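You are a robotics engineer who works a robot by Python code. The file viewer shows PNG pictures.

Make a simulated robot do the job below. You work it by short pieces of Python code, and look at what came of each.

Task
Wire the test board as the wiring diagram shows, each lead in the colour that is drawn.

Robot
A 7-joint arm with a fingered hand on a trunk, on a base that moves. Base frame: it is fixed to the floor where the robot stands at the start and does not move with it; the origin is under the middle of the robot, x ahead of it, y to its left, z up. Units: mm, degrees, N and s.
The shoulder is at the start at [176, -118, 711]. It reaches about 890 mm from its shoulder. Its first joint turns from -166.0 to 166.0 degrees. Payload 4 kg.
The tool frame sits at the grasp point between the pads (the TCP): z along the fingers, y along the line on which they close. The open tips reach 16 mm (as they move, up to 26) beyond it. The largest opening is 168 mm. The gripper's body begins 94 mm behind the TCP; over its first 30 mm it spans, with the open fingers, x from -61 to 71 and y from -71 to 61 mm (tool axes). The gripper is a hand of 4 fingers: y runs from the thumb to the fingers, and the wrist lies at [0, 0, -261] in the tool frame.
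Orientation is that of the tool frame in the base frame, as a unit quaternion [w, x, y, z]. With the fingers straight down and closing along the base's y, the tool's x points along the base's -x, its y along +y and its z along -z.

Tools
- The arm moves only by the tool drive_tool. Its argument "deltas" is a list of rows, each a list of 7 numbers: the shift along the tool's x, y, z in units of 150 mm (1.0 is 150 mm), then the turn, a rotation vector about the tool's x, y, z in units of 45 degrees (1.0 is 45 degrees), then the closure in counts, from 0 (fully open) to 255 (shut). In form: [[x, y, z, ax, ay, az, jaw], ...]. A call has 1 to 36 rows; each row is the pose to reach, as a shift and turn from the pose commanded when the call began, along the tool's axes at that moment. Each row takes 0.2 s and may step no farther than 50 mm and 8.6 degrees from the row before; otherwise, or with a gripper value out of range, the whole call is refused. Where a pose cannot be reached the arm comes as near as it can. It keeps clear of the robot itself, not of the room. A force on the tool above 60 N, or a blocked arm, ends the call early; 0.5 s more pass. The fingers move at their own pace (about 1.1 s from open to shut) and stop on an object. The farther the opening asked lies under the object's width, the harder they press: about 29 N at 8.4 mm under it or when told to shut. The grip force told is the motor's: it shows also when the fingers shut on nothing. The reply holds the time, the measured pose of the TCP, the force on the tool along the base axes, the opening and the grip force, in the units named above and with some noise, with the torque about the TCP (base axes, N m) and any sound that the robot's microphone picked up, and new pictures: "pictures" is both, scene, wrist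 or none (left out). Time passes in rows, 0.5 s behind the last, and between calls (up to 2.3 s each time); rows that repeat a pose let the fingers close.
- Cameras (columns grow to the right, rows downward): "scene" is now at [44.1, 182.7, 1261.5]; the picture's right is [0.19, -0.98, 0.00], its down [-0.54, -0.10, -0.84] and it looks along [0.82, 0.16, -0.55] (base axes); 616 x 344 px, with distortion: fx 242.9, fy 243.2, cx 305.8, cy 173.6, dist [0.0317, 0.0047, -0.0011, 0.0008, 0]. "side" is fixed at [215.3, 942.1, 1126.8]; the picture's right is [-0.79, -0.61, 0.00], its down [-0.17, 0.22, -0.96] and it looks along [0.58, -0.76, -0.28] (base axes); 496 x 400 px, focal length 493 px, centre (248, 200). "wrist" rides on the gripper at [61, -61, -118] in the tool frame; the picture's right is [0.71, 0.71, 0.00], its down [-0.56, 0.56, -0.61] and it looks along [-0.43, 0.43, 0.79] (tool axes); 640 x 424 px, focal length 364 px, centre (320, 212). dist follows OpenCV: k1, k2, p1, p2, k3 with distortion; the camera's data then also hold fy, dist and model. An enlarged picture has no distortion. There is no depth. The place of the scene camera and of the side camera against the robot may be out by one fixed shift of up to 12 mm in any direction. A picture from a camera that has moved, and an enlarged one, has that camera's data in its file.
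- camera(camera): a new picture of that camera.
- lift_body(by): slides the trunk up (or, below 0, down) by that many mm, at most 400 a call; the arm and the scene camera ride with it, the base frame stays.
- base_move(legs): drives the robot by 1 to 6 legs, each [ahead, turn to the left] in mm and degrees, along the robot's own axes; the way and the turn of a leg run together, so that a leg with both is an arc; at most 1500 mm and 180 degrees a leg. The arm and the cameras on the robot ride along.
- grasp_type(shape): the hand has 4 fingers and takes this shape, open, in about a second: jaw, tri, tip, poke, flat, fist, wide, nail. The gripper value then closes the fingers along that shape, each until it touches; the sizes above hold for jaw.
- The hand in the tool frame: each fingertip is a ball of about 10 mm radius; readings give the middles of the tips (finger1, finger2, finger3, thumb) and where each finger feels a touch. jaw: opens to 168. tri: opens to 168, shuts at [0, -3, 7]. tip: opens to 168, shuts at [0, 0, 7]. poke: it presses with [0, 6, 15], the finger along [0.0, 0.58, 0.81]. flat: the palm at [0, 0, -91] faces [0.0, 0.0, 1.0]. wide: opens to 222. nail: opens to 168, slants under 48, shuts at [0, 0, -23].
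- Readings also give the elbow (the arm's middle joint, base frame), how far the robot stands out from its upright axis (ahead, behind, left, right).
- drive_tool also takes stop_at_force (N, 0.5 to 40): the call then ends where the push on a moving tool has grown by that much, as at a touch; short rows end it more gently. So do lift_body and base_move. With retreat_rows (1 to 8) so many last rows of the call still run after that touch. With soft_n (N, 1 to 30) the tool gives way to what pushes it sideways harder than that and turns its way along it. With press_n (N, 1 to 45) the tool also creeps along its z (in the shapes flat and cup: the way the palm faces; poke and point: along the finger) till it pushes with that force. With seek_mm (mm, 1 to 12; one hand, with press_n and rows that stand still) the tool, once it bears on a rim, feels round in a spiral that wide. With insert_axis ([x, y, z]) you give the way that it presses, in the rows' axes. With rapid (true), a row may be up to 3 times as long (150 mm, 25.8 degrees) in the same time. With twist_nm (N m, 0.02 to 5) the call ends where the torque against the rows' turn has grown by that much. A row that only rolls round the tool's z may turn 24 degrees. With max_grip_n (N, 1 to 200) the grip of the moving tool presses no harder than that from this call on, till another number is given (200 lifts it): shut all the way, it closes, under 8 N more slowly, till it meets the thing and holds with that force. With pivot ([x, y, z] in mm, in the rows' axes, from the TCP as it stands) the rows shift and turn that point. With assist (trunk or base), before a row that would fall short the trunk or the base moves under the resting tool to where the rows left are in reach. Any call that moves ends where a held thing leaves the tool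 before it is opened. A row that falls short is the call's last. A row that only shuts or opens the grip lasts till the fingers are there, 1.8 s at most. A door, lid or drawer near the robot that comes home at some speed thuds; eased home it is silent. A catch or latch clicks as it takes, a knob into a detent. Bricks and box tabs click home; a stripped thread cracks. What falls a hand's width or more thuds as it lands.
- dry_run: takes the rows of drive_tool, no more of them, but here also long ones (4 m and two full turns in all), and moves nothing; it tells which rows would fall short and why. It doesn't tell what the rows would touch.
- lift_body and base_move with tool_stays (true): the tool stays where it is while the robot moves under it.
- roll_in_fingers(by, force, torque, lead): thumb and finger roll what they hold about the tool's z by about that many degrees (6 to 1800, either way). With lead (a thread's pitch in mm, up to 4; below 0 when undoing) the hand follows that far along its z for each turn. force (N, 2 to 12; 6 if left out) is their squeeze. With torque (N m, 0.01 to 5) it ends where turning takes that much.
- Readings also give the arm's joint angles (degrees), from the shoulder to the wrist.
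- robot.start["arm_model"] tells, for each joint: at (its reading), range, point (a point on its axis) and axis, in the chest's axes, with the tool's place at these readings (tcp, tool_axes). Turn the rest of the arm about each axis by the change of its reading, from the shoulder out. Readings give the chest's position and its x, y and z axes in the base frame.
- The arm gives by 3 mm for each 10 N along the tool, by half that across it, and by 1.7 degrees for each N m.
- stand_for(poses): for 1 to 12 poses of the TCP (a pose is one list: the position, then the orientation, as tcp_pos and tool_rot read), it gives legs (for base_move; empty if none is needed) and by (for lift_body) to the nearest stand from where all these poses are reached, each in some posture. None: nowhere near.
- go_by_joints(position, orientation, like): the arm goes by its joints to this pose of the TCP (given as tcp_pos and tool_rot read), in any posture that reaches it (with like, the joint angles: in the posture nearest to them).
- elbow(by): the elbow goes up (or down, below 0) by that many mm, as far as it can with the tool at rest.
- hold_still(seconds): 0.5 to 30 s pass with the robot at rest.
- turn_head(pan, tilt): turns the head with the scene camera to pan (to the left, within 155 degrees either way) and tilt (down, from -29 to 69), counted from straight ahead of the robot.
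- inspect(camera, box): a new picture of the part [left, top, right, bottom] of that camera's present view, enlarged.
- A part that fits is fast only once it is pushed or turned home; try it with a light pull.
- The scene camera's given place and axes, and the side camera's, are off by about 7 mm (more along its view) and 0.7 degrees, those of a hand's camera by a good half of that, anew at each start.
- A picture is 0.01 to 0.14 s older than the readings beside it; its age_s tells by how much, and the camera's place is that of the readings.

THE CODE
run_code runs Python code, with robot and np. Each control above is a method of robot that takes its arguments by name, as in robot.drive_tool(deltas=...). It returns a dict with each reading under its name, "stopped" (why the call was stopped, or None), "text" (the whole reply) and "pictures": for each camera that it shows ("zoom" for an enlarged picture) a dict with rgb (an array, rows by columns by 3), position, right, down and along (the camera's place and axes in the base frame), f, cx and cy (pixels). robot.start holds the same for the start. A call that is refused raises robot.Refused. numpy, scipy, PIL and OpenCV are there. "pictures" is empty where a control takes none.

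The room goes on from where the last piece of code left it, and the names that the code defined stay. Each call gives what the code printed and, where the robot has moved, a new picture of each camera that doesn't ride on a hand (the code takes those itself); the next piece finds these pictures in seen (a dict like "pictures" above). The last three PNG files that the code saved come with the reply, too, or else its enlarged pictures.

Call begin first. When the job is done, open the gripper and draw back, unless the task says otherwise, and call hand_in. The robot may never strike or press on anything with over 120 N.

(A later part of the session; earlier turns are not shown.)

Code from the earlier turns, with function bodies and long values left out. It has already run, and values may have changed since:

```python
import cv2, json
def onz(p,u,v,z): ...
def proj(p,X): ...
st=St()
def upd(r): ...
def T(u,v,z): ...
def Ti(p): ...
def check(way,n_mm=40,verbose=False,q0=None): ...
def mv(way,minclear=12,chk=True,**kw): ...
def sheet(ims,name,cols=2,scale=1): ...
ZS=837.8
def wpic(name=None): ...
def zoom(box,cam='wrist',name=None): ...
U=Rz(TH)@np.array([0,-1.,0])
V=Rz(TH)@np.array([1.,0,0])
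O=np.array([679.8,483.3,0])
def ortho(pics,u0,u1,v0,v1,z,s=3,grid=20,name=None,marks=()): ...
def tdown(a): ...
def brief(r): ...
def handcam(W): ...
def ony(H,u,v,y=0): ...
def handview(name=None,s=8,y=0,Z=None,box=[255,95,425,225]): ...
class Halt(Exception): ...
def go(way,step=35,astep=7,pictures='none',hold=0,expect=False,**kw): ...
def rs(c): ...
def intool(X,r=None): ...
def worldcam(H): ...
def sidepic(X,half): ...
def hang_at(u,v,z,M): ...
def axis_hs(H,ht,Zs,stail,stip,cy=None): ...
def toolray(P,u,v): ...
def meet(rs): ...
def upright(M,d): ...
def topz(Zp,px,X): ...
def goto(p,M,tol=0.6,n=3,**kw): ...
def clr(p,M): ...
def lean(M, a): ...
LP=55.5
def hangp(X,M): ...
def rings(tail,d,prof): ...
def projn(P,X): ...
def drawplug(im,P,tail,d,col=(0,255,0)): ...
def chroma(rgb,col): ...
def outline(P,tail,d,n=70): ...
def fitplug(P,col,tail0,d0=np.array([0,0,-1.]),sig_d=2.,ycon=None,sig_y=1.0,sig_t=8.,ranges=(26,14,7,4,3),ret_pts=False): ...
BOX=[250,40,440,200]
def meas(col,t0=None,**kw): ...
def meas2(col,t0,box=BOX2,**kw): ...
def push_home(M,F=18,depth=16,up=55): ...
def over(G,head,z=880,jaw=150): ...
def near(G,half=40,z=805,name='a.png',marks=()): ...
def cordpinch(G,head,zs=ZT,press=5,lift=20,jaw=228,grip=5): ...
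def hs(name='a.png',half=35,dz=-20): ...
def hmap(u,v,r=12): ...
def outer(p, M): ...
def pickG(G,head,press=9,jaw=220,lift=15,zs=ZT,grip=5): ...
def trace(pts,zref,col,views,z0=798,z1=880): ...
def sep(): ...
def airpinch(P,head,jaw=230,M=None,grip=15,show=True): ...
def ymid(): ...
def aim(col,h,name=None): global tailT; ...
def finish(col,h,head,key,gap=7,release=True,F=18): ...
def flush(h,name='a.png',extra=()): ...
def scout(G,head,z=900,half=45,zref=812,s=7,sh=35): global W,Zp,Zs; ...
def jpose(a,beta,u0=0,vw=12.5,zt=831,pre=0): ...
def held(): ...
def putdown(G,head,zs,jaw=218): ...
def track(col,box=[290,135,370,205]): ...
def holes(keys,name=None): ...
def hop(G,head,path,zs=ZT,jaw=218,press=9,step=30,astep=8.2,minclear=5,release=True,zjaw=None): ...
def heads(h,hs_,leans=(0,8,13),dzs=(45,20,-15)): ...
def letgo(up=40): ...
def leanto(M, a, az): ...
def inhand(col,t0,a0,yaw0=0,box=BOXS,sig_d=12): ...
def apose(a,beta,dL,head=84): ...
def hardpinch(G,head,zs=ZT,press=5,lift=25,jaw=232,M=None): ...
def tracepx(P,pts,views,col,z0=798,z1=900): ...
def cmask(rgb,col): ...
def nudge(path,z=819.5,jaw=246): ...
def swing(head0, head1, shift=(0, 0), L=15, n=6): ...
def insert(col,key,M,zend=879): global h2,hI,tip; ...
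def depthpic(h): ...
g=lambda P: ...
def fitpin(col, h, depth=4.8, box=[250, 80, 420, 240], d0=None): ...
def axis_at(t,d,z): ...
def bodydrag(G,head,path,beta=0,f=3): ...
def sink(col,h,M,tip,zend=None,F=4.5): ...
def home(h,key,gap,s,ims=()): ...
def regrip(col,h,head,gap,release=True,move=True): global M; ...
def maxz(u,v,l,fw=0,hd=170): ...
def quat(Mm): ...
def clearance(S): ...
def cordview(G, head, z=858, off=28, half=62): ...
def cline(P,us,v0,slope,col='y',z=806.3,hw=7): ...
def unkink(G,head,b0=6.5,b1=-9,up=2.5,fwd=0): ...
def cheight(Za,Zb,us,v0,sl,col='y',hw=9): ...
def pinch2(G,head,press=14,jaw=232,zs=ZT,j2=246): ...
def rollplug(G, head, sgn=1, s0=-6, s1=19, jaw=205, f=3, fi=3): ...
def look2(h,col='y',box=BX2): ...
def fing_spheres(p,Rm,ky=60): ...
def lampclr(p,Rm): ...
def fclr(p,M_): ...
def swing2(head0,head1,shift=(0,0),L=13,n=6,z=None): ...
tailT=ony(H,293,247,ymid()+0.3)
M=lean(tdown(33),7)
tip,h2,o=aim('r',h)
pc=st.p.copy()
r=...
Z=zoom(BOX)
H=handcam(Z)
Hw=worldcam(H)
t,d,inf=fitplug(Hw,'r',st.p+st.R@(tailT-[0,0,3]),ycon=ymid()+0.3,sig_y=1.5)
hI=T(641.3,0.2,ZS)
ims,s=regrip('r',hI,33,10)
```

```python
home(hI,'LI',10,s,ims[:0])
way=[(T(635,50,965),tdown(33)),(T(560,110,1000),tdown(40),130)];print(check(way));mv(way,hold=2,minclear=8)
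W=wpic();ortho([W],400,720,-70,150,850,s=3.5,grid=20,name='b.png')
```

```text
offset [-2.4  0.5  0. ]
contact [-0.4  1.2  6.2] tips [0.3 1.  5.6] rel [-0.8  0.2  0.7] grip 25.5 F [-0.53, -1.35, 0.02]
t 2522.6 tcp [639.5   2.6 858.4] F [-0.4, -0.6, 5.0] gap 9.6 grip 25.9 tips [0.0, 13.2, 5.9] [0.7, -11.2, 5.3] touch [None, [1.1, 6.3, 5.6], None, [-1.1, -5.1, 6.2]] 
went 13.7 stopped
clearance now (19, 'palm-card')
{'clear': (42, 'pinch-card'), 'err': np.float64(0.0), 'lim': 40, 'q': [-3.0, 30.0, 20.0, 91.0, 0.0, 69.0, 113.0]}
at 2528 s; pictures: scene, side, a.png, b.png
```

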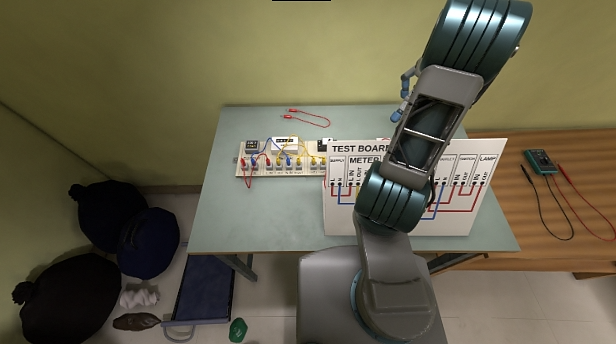

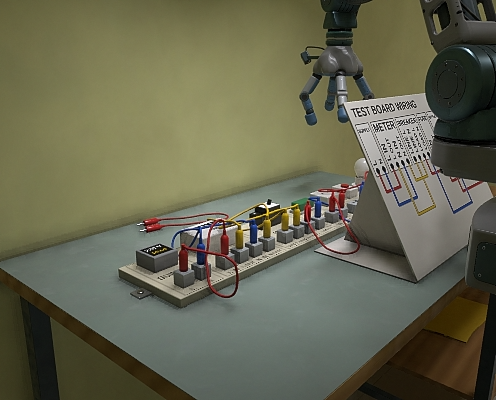

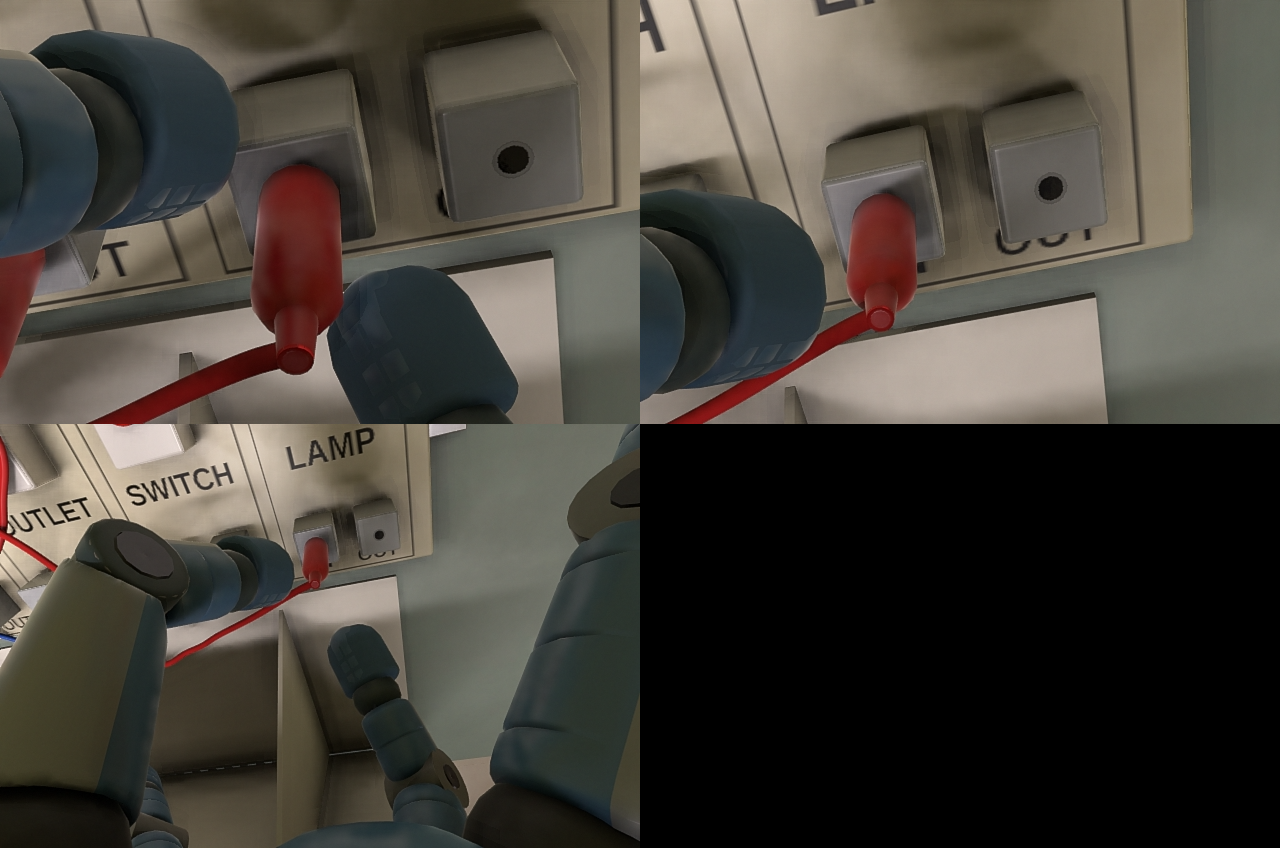

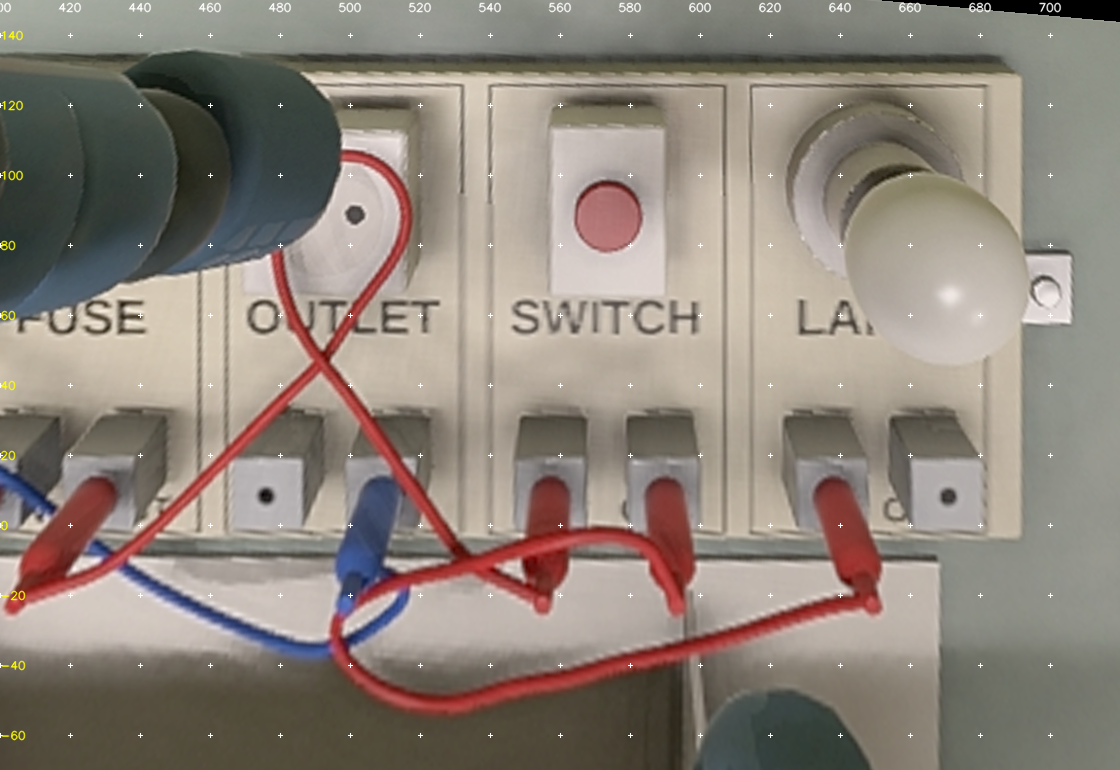

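```python
way=[(T(480,150,1000),tdown(60),200),(T(380,155,1000),tdown(150)),(T(215,215,950),tdown(195),150)];print(check(way));mv(way,hold=3);print(st.r['joint angles'])
W=wpic();ortho([W],80,340,170,320,804,s=4,grid=20,name='a.png');sheet([W],'b.png',cols=1)
```

```text
{'clear': (46, 'outer-wall'), 'err': np.float64(0.0), 'lim': 43, 'q': [-11.0, -6.0, 43.0, 65.0, 0.0, 72.0, 2.0]}
[-10.9, -6.3, 42.2, 66.7, 0.4, 70.9, 1.4]
at 2534 s; pictures: scene, side, a.png, b.png
```

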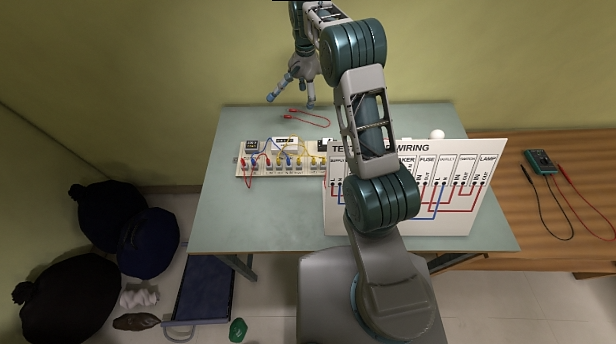

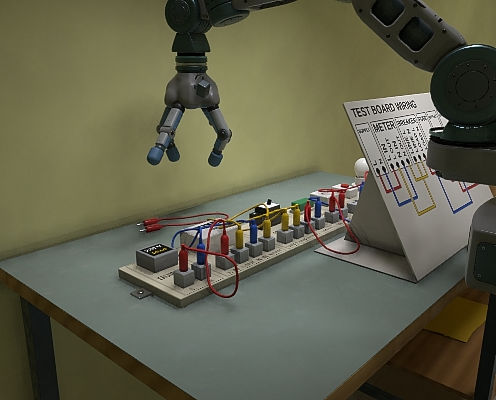

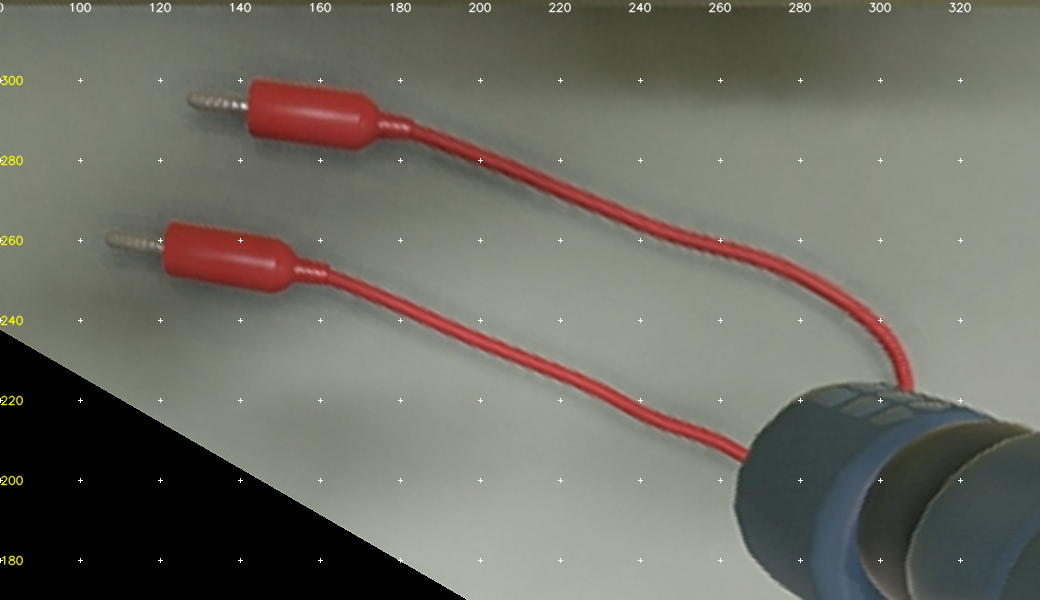

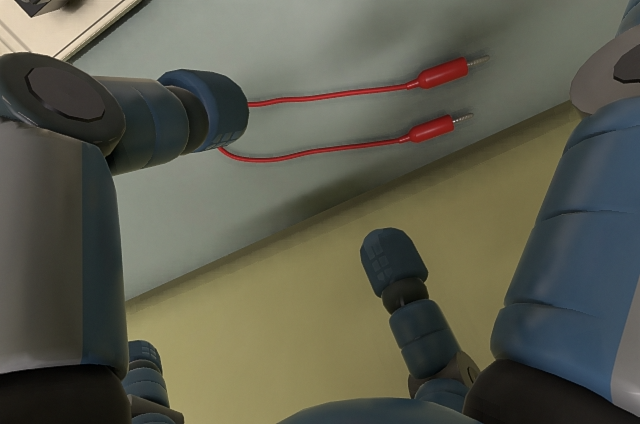

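```python
way=[(T(178,240,900),tdown(170),232),(T(172,246,868),tdown(166),232)];print(check(way));mv(way,hold=2,minclear=8)
scout((160,251),166,zref=806.0,half=45);print(outer(T(170,247,818),tdown(166)),clr(T(170,247,814),tdown(166)))
```

```text
{'clear': (16, 'pinch-wall'), 'err': np.float64(0.0), 'lim': 43, 'q': [-17.0, -2.0, 61.0, 48.0, -0.0, 70.0, 32.0]}
clearance now (17, 'pinch-wall')
[[20, 11, 2], [20, 11, 2]] (15, 'pinch-wall')
at 2535 s; pictures: scene, side, a.png
```

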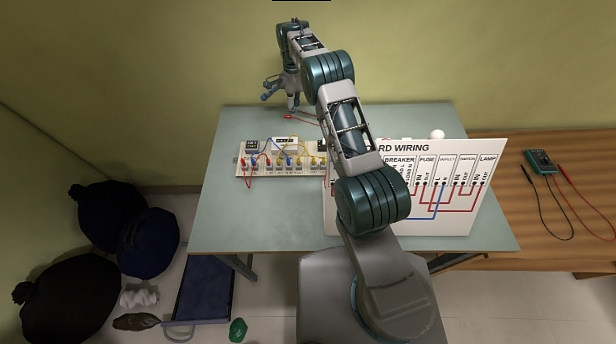

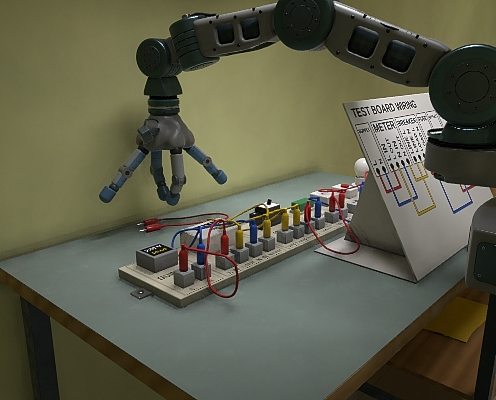

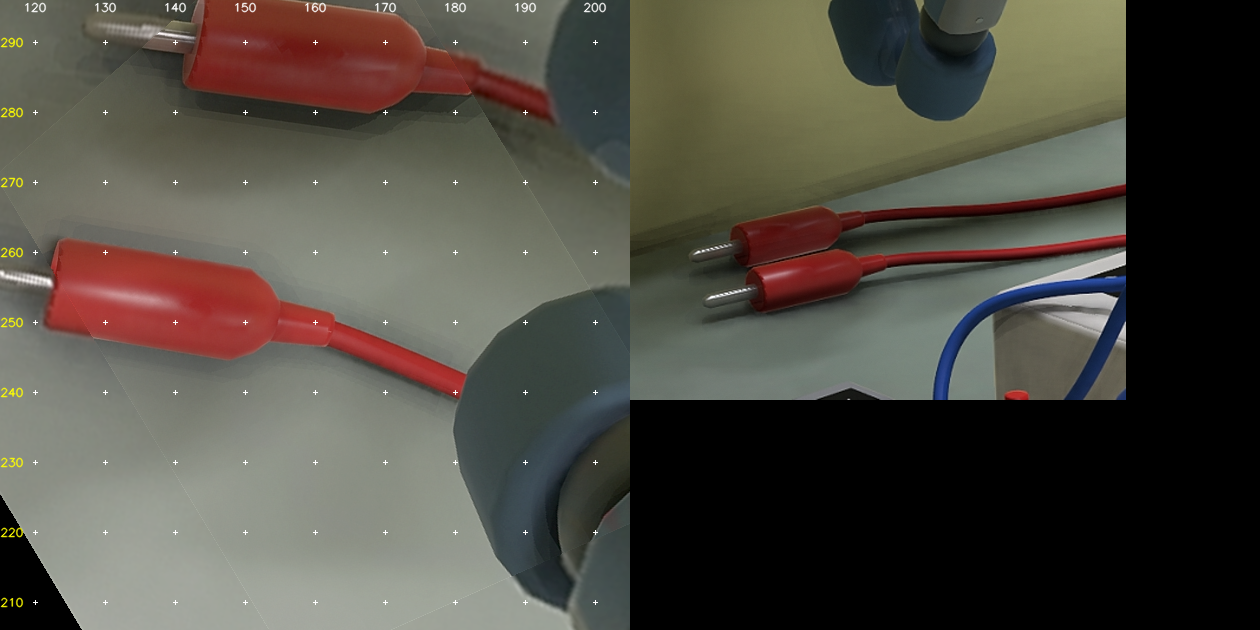

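```python
Z0=hardpinch((171.2,245.4),163,press=7,lift=9);Z1=zoom([235,75,465,255])
print(st.r['finger_gap'],st.r['fingertips'])
sheet([g(Z0),g(Z1),wpic(),sidepic(T(160,251,816),35)],'a.png')
```

```text
outer [[20, 11, 2], [20, 11, 2]]
clearance now (18, 'pinch-wall')
t 2540.9 tcp [170.9 244.  818.3] F [-0.5, -0.9, 0.9] gap 16.5 grip 0.0 tips [0.2, 16.7, 6.0] [-0.5, -16.9, 5.5] touch [None, [-4.6, 16.2, 17.1], None, [-4.0, -17.4, 17.6]] 
t 2543.8 tcp [171.  243.7 812.8] F [-0.99, -0.16, 6.77] gap 12.8 grip 24.2 tips [-0.1, 4.6, 1.7] [0.1, -7.6, 0.9] touch [[97.9, 0.2, 14.2], None, None, None] 
t 2544.7 tcp [171.  243.6 812.8] F [-0.98, -0.37, 7.01] gap 12.8 grip 29.0 tips [-0.1, 4.6, 1.7] [0.1, -7.6, 0.9] touch [[97.7, -0.3, 12.9], None, [-99.2, -0.2, 13.5], None] 
t 2545.4 tcp [169.3 244.4 818. ] F [-0.1, 0.3, 0.3] gap 12.7 grip 28.8 tips [-0.1, 4.6, 1.7] [0.1, -7.6, 0.9] touch None 
sep 12.2
12.7 [[97.0, 0.5, 5.2], [-0.1, 4.6, 1.7], [-97.6, 0.6, 4.5], [0.1, -7.6, 0.9]]
at 2545 s; pictures: scene, side, a.png
```

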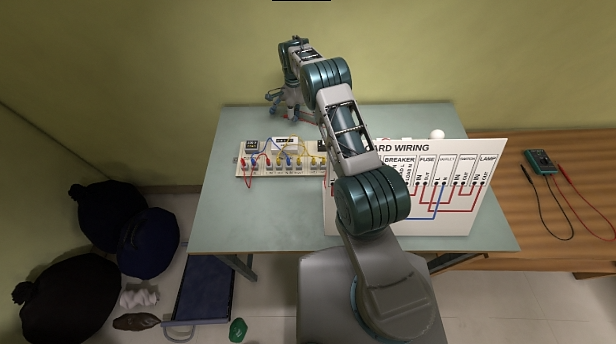

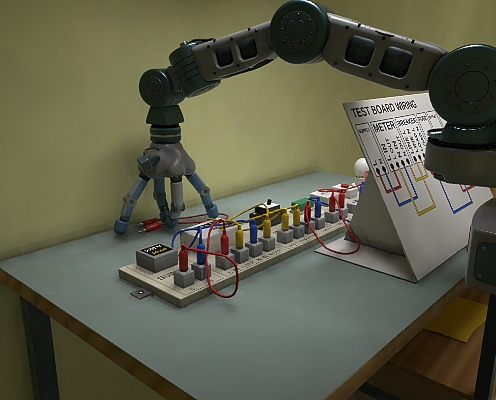

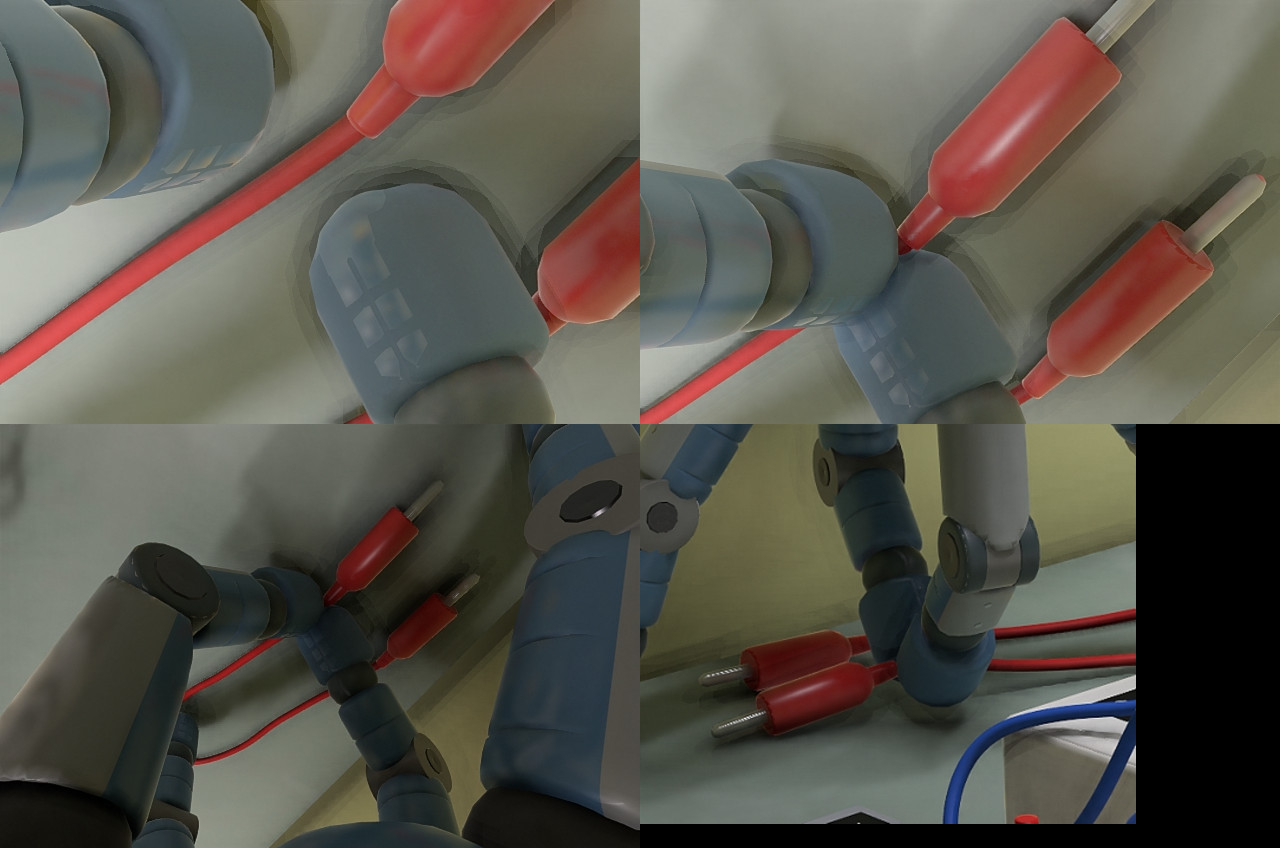

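```python
M=swing2(163,138,shift=(0,-1),L=12,z=819.5);Z1=zoom([235,75,465,255])
r=go([(st.p+[0,0,25]-V*6,None)],step=5,hold=1);brief(r);Z2=zoom([235,75,465,255])
r=go([(st.p+[0,0,30]-V*6,None)],step=5,hold=3);brief(r);H,im=handview()
sheet([g(Z1),g(Z2),im,sidepic(T(160,240,845),55)],'a.png')
```

```text
{'clear': (0, 'outer-wall'), 'err': np.float64(0.0), 'lim': 48, 'q': [-21.0, 3.0, 65.0, 52.0, -0.0, 63.0, 60.0]} (359, 'outer')
t 2547.1 tcp [167.5 238.3 818.4] F [-1.2, 0.1, -0.4] gap 12.7 grip 29.6 tips [-0.1, 4.6, 1.7] [0.1, -7.6, 0.9] touch None 
None
t 2548.8 tcp [167.4 232.7 844.1] F [-0.4, 0.0, -1.0] gap 12.7 grip 28.8 tips [-0.1, 4.6, 1.7] [0.1, -7.6, 0.9] touch None 
t 2550.8 tcp [168.  228.2 874. ] F [0.26, -0.18, 0.08] gap 12.7 grip 29.4 tips [-0.1, 4.6, 1.7] [0.1, -7.6, 0.9] touch None
at 2551 s; pictures: scene, side, a.png
```

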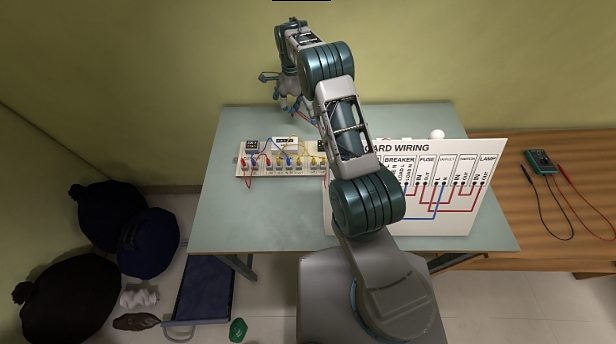

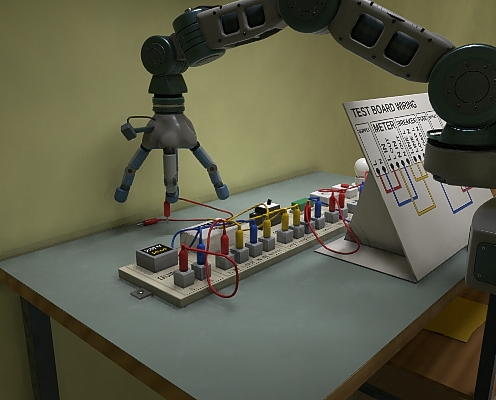

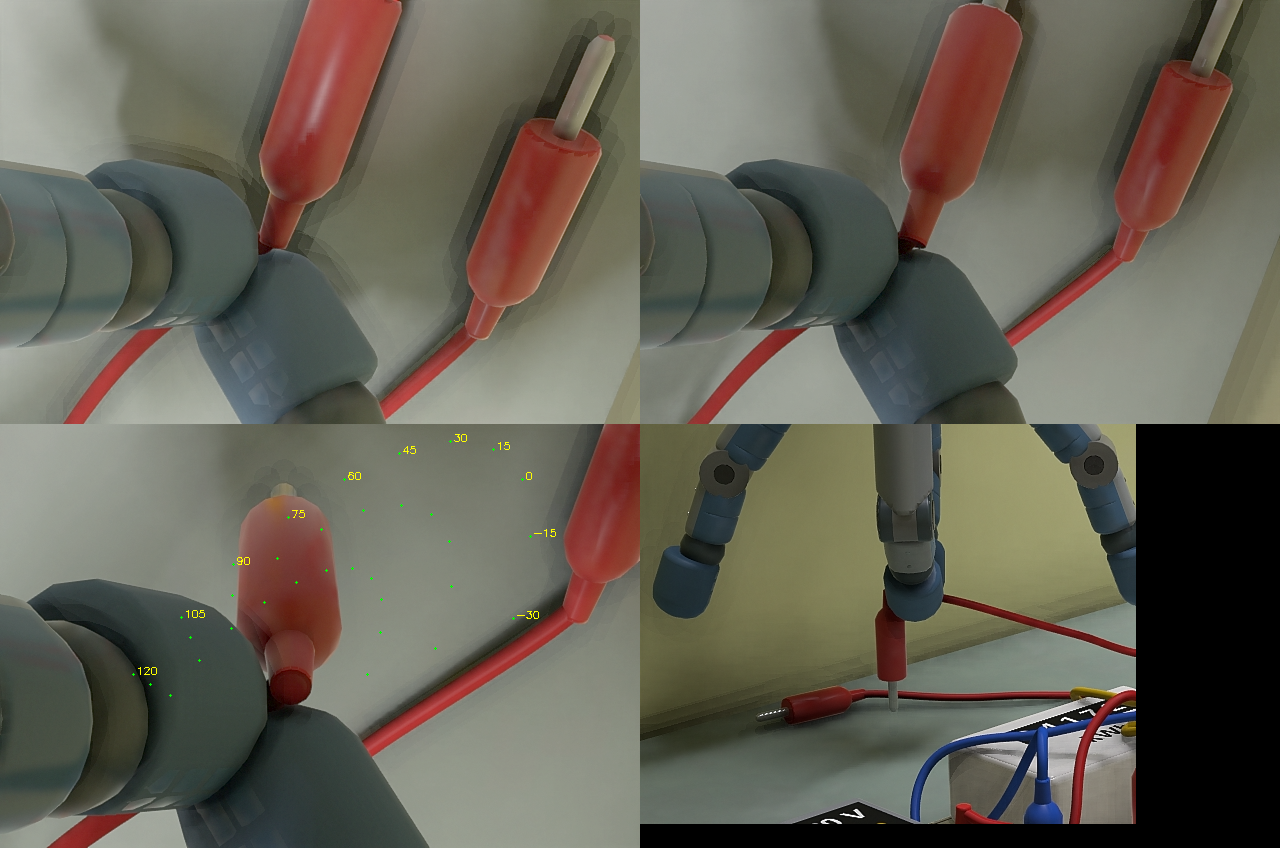

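```python
tailT=ony(H,291,260,ymid()+0.3);print(tailT)
way=[(T(200,205,895),tdown(165)),(T(270,190,900),tdown(225)),(T(360,188,900),tdown(280)),(T(450,200,895),tdown(312))];print(check(way))
r=mv(way,step=14,astep=6,hold=2,minclear=5);brief(r)
sheet([g(zoom(BOX)),wpic(),sidepic(T(330,230,840),110)],'a.png')
```

```text
[11.7 -1.2  4.7]
{'clear': (10, 'outer-wall'), 'err': np.float64(0.0), 'lim': 39, 'q': [19.0, -18.0, 40.0, 81.0, -0.0, 58.0, -133.0]}
t 2557.9 tcp [449.1 200.1 896.6] F [-0.32, -0.24, -0.04] gap 12.7 grip 29.0 tips [-0.1, 4.6, 1.7] [0.1, -7.6, 0.9] touch None
at 2558 s; pictures: scene, side, a.png
```

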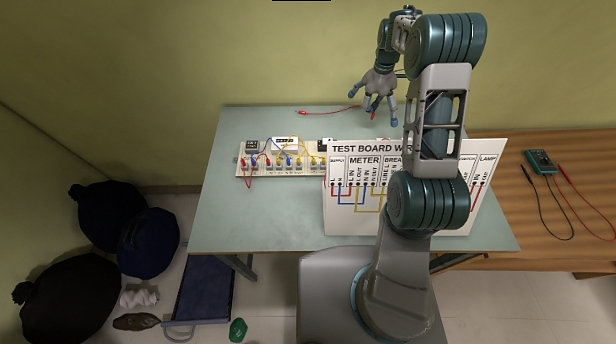

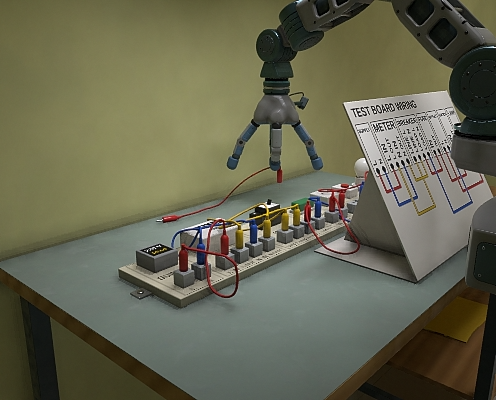

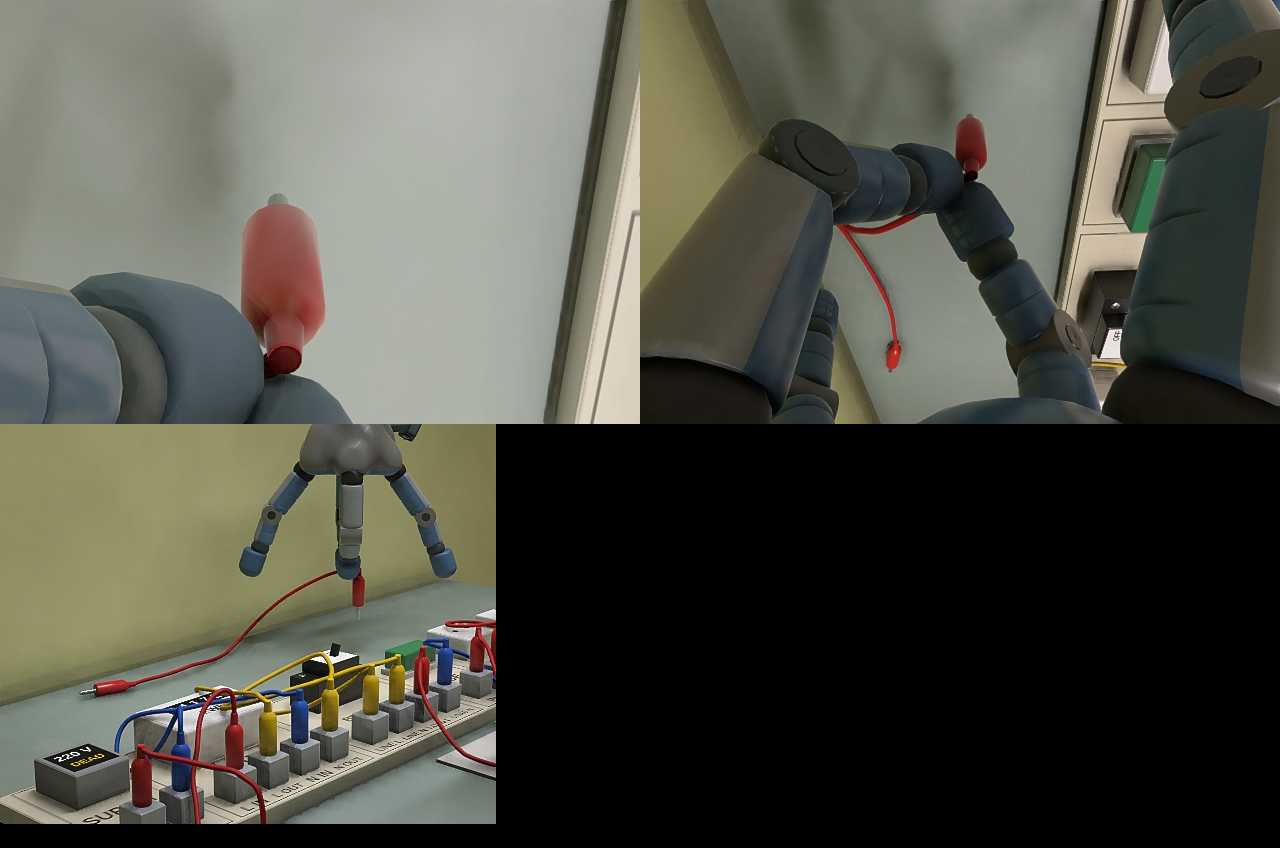

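```python
way=[(T(580,212,885),tdown(322)),(T(690,212,885),tdown(320))];print(check(way))
r=mv(way,step=10,astep=6,hold=2,minclear=10);brief(r);print(r['joint angles'])
W=wpic();sheet([g(zoom(BOX)),W,sidepic(T(500,230,840),90)],'a.png')
```

```text
{'clear': (30, 'outer-wall'), 'err': np.float64(0.0), 'lim': 7, 'q': [30.0, -6.0, 61.0, 45.0, -0.0, 74.0, -165.0]}
t 2564.1 tcp [691.3 211.6 885.2] F [0.04, -0.08, -0.08] gap 12.7 grip 29.0 tips [-0.1, 4.6, 1.7] [0.1, -7.6, 0.9] touch None 
[29.8, -5.4, 61.3, 44.8, 0.3, 74.0, -164.9]
at 2564 s; pictures: scene, side, a.png
```

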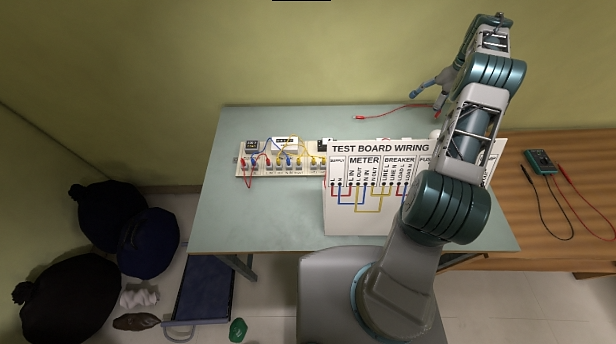

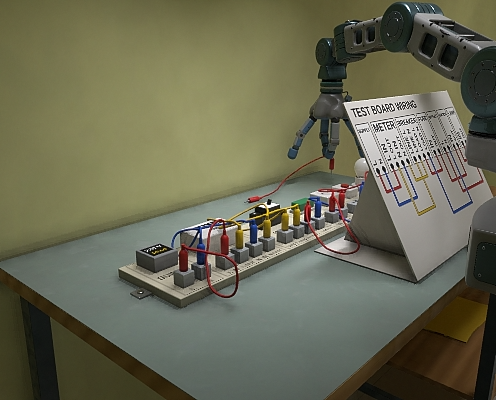

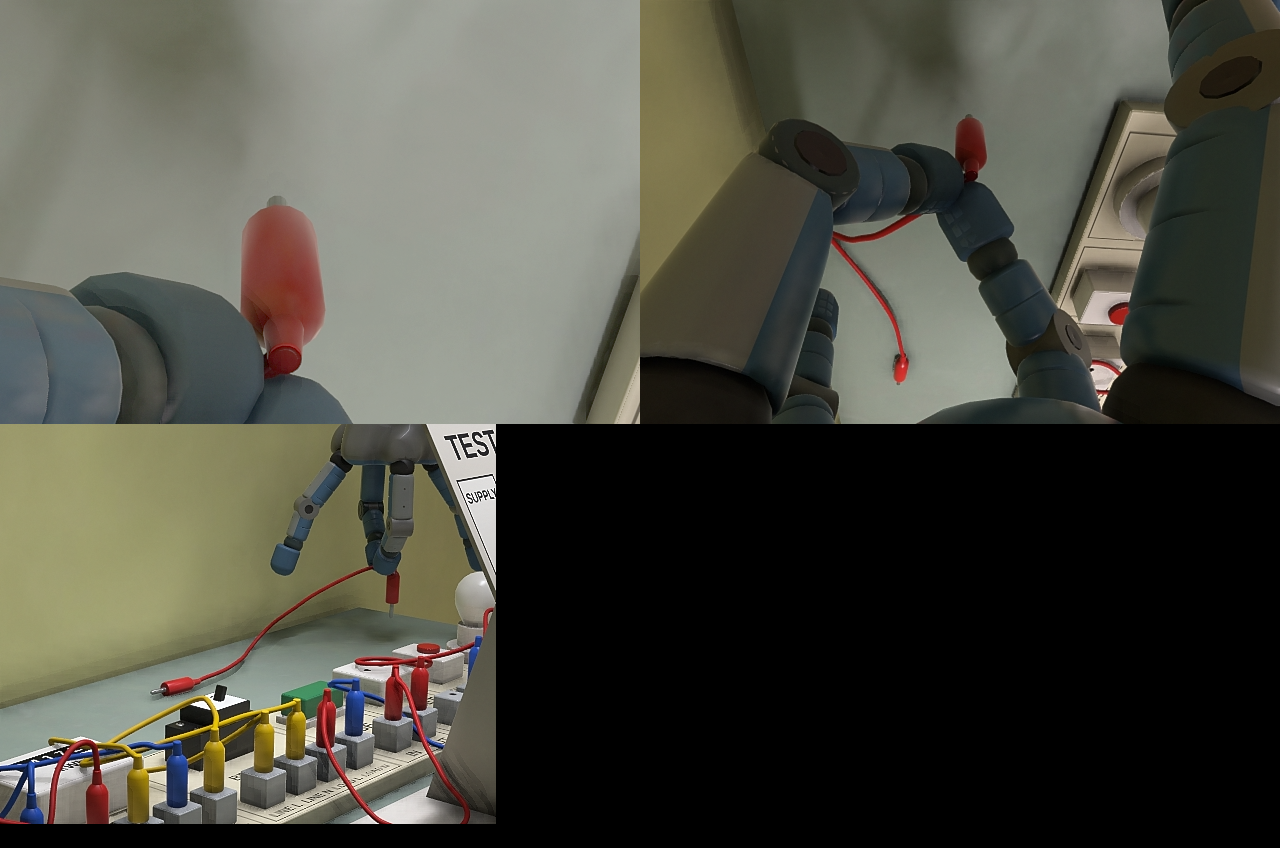

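```python
M=lean(tdown(322),5);h=T(676,0.5,ZS)
way=[(T(705,160,945),tdown(320)),(T(703,70,948),tdown(321)),(hangp(h+[0,0,45],M)+U*8,M),(hangp(h+[0,0,19],M),M)]
print(check(way),[lampclr(*w) for w in way],[fclr(*w) for w in way],fclr(hangp(h-[0,0,15],M),M),lampclr(hangp(h-[0,0,15],M),M))
r=mv(way,step=10,astep=4,hold=4);brief(r);print(r['joint angles'])
tip,h2,o=aim('r',h);sheet([o,wpic(),sidepic(T(560,150,860),70)],'a.png')
```

```text
{'clear': (35, 'pinch-card'), 'err': np.float64(0.0), 'lim': 1, 'q': [48.0, -23.0, 21.0, 109.0, 4.0, 55.0, -169.0]} [(56, 'pinchlow'), (44, 'pinchlow'), (54, 'outersq'), (36, 'pinchlow')] [(82, 'outer-wall'), (87, 'palm-card'), (35, 'pinch-card'), (37, 'palm-card')] (37, 'pinch-fin') (20, 'pinchlow')
t 2571.1 tcp [666.4   6.1 916.2] F [-0.14, -0.03, -0.14] gap 12.7 grip 29.1 tips [-0.1, 4.6, 1.7] [0.1, -7.6, 0.9] touch None 
[44.7, -19.2, 19.7, 110.2, 3.8, 54.4, -171.1]
tail [11.8 -0.7  5.6] dir [-0.008, 0.01] tip [675.7  -0.4 855.7] 60 0.12 hole None
at 2571 s; pictures: scene, side, a.png
```

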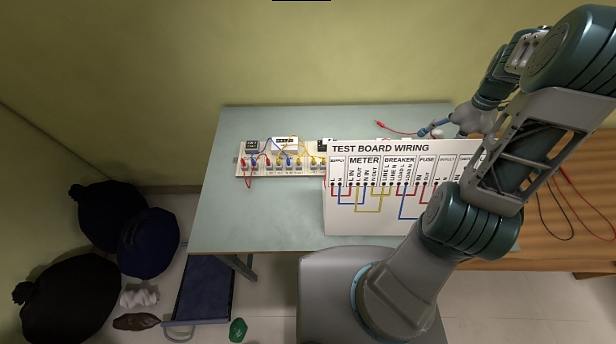

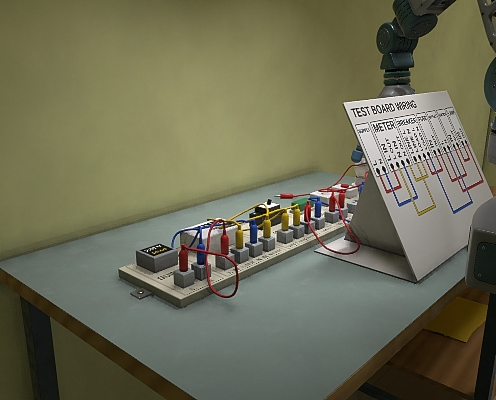

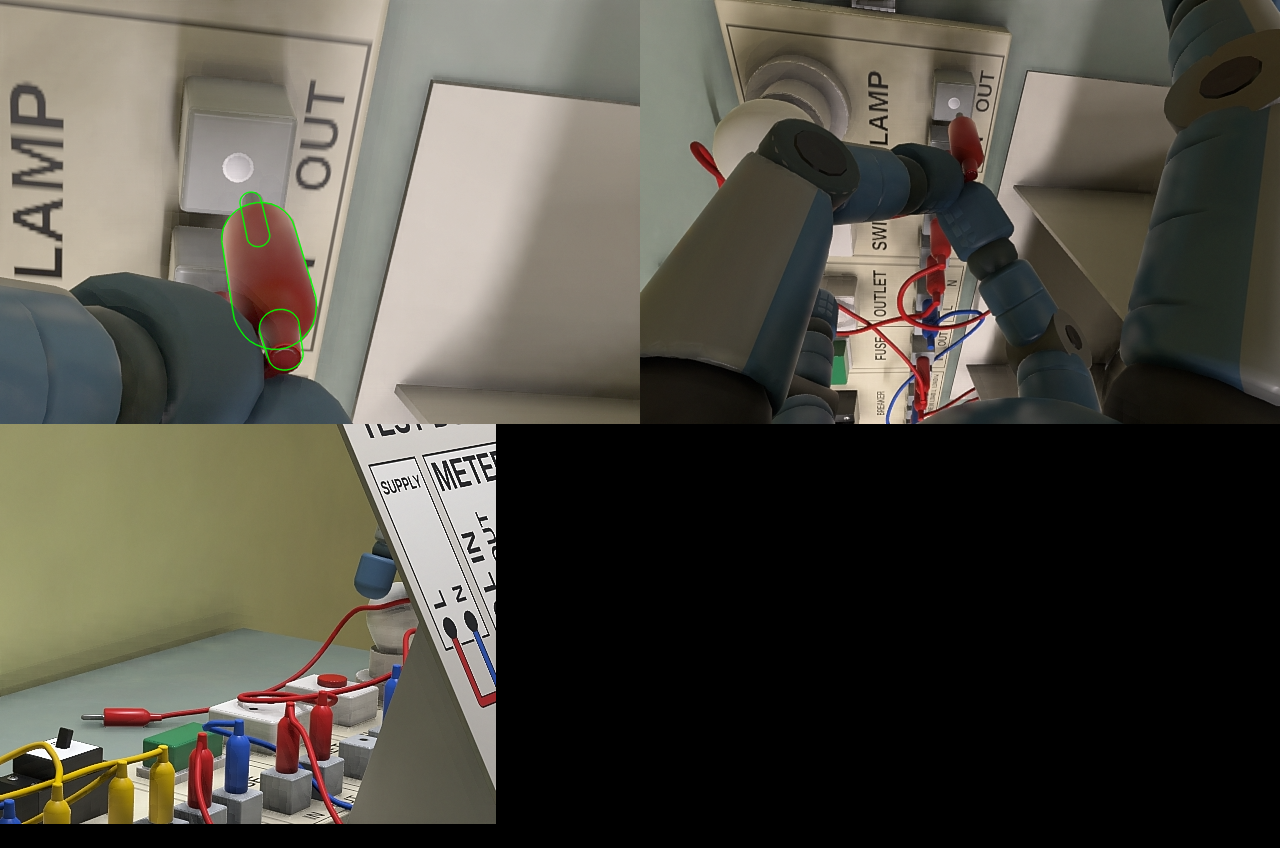

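```python
Z=zoom(BOX);Hw=worldcam(handcam(Z));hh=onz(Hw,237,168,ZS);print(Ti(hh))
M=lean(tdown(319),5)
goto(hangp(hh+[0,0,5],M)+(st.p+st.R@tailT-[0,0,LP]-tip)*[1,1,0],M,step=4,astep=2);upd(robot.hold_still(seconds=0.8));brief(st.r);print(st.r['joint angles'])
def relook(col='r'):
    global tailT
    Z=zoom([265,70,395,185]);Hw=worldcam(handcam(Z));t,d,inf=fitplug(Hw,col,st.p+st.R@tailT,ycon=ymid()+0.3,sig_y=1.5,sig_t=2,sig_d=1);print(intool(t),Ti(t+d*LP),inf['n'],inf['med'])
    o=drawplug(g(Z),Hw,t,d);tip=t+d*LP;c=proj(Hw,np.r_[tip[:2],ZS]);cv2.drawMarker(o,(int(c[0]),int(c[1])),(0,0,255),cv2.MARKER_CROSS,12,1);print('below tip',c)
    sheet([o,Z],'a.png');return tip,Hw
tip,Hw=relook()
```

```text
[674.8   0.7 837.8]
t 2574.9 tcp [663.5   7.3 903.8] F [0.2, -0.03, -0.3] gap 12.7 grip 29.1 tips [-0.1, 4.6, 1.7] [0.1, -7.6, 0.9] touch None 
[44.2, -18.8, 21.2, 111.1, 3.9, 52.0, -167.9]
[11.7 -0.8  5.4] [672.5  -0.  843.6] 59 0.08
below tip [276.3 154.3]
at 2575 s; pictures: scene, side, a.png
```

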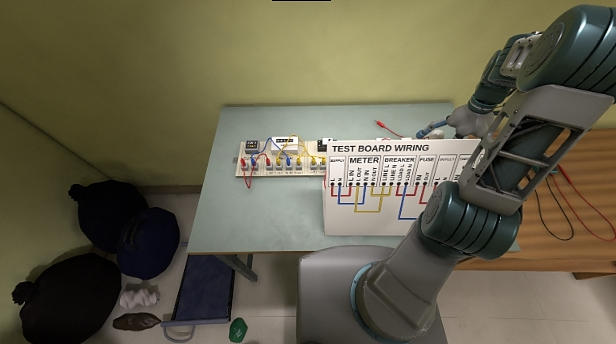

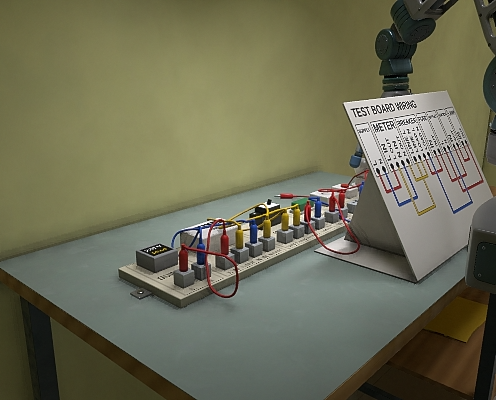

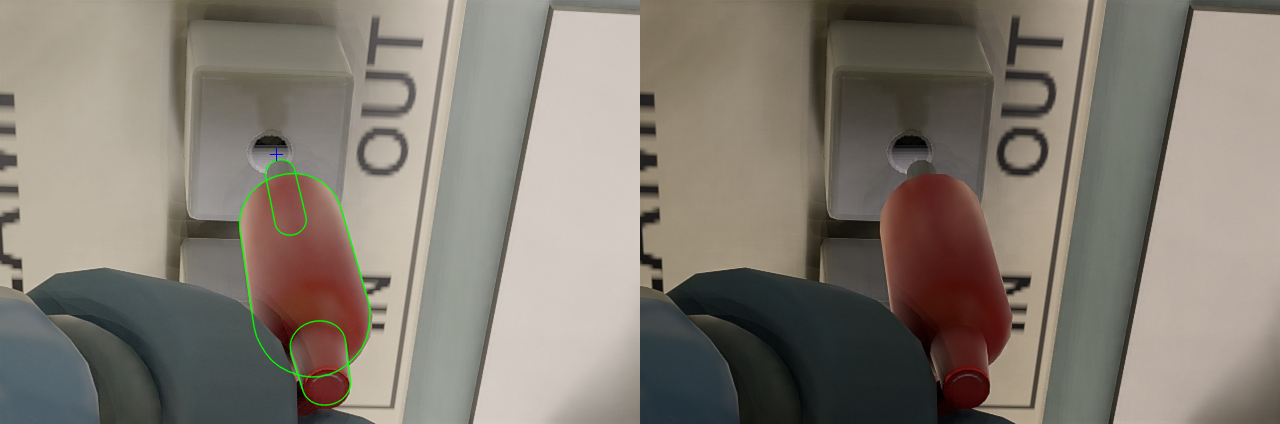

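```python
hI=onz(Hw,269.5,152,ZS);e=hI-tip;e[2]=0;print(Ti(hI),Ti(O+e));pc=st.p+e
r=go([(pc-[0,0,3],M),(pc-[0,0,10],M)],step=0.8,hold=1,stop_at_force=2.5,expect=True);brief(r);print(r['stopped'])
sheet([g(zoom([285,75,365,155])),g(zoom(BOX))],'a.png')
```

```text
[672.8   1.  837.8] [0.3 1.  0. ]
t 2577.9 tcp [665.5   8.  893.1] F [-0.8, 0.8, 0.4] gap 12.7 grip 29.0 tips [-0.1, 4.6, 1.7] [0.1, -7.6, 0.9] touch None 
None
at 2578 s; pictures: scene, side, a.png
```

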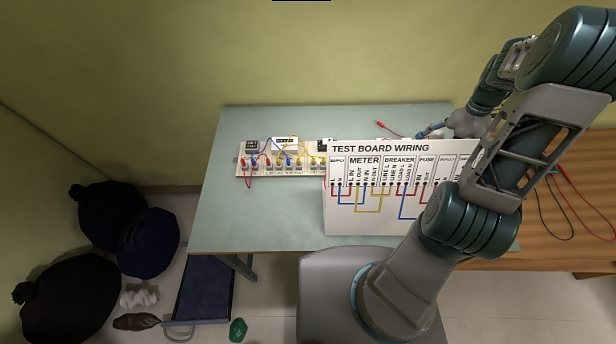

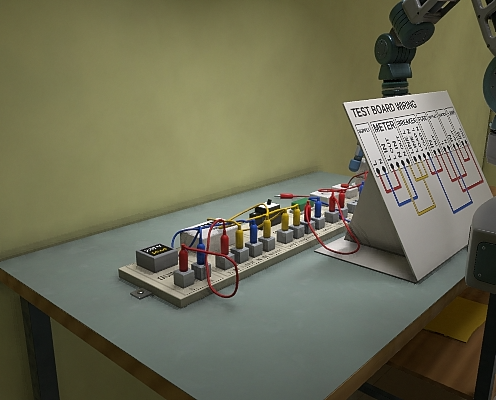

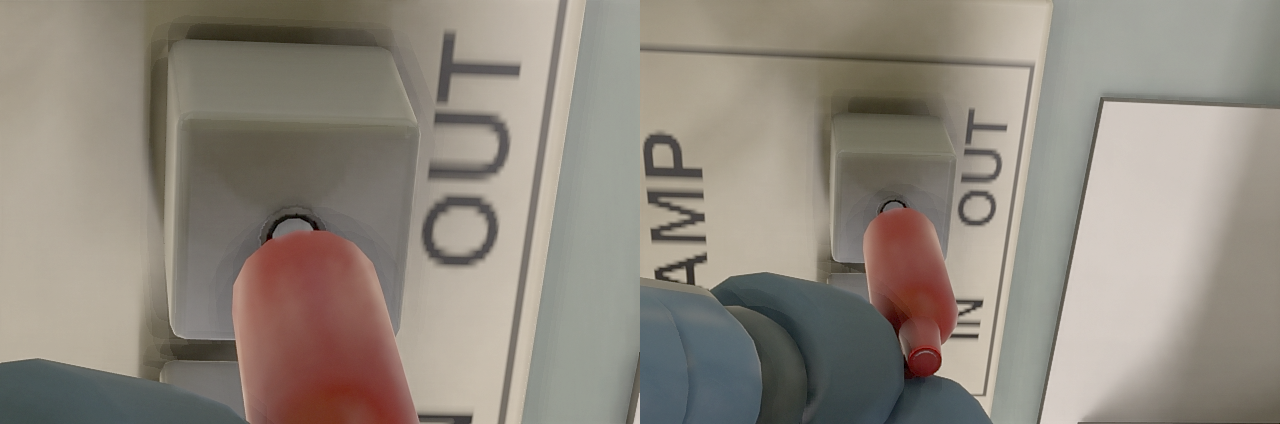

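```python
try: r=go([(pc-[0,0,23],M)],step=1.0,hold=2,stop_at_force=4.5,expect=True);brief(r);print(r['stopped'])
except Halt as ex: print('HALT',ex)
Z=zoom(BOX);H=handcam(Z);Hw=worldcam(H)
t,d,inf=fitplug(Hw,'r',st.p+st.R@(tailT-[0,0,3]),ycon=ymid()+0.3,sig_y=1.5);print(intool(t),Ti(t+d*LP),inf['n'],inf['med'])
sheet([drawplug(g(Z),Hw,t,d),g(zoom([285,75,365,155]))],'a.png')
```

```text
t 2581.4 tcp [663.8   8.7 882.3] F [0.21, 0.4, 2.47] gap 10.2 grip 16.6 tips [0.2, 5.4, 2.0] [0.1, -8.6, 2.7] touch None 
None
[13.  -0.9 -2.1] [674.2   1.3 829.5] 56 0.13
at 2581 s; pictures: scene, side, a.png
```

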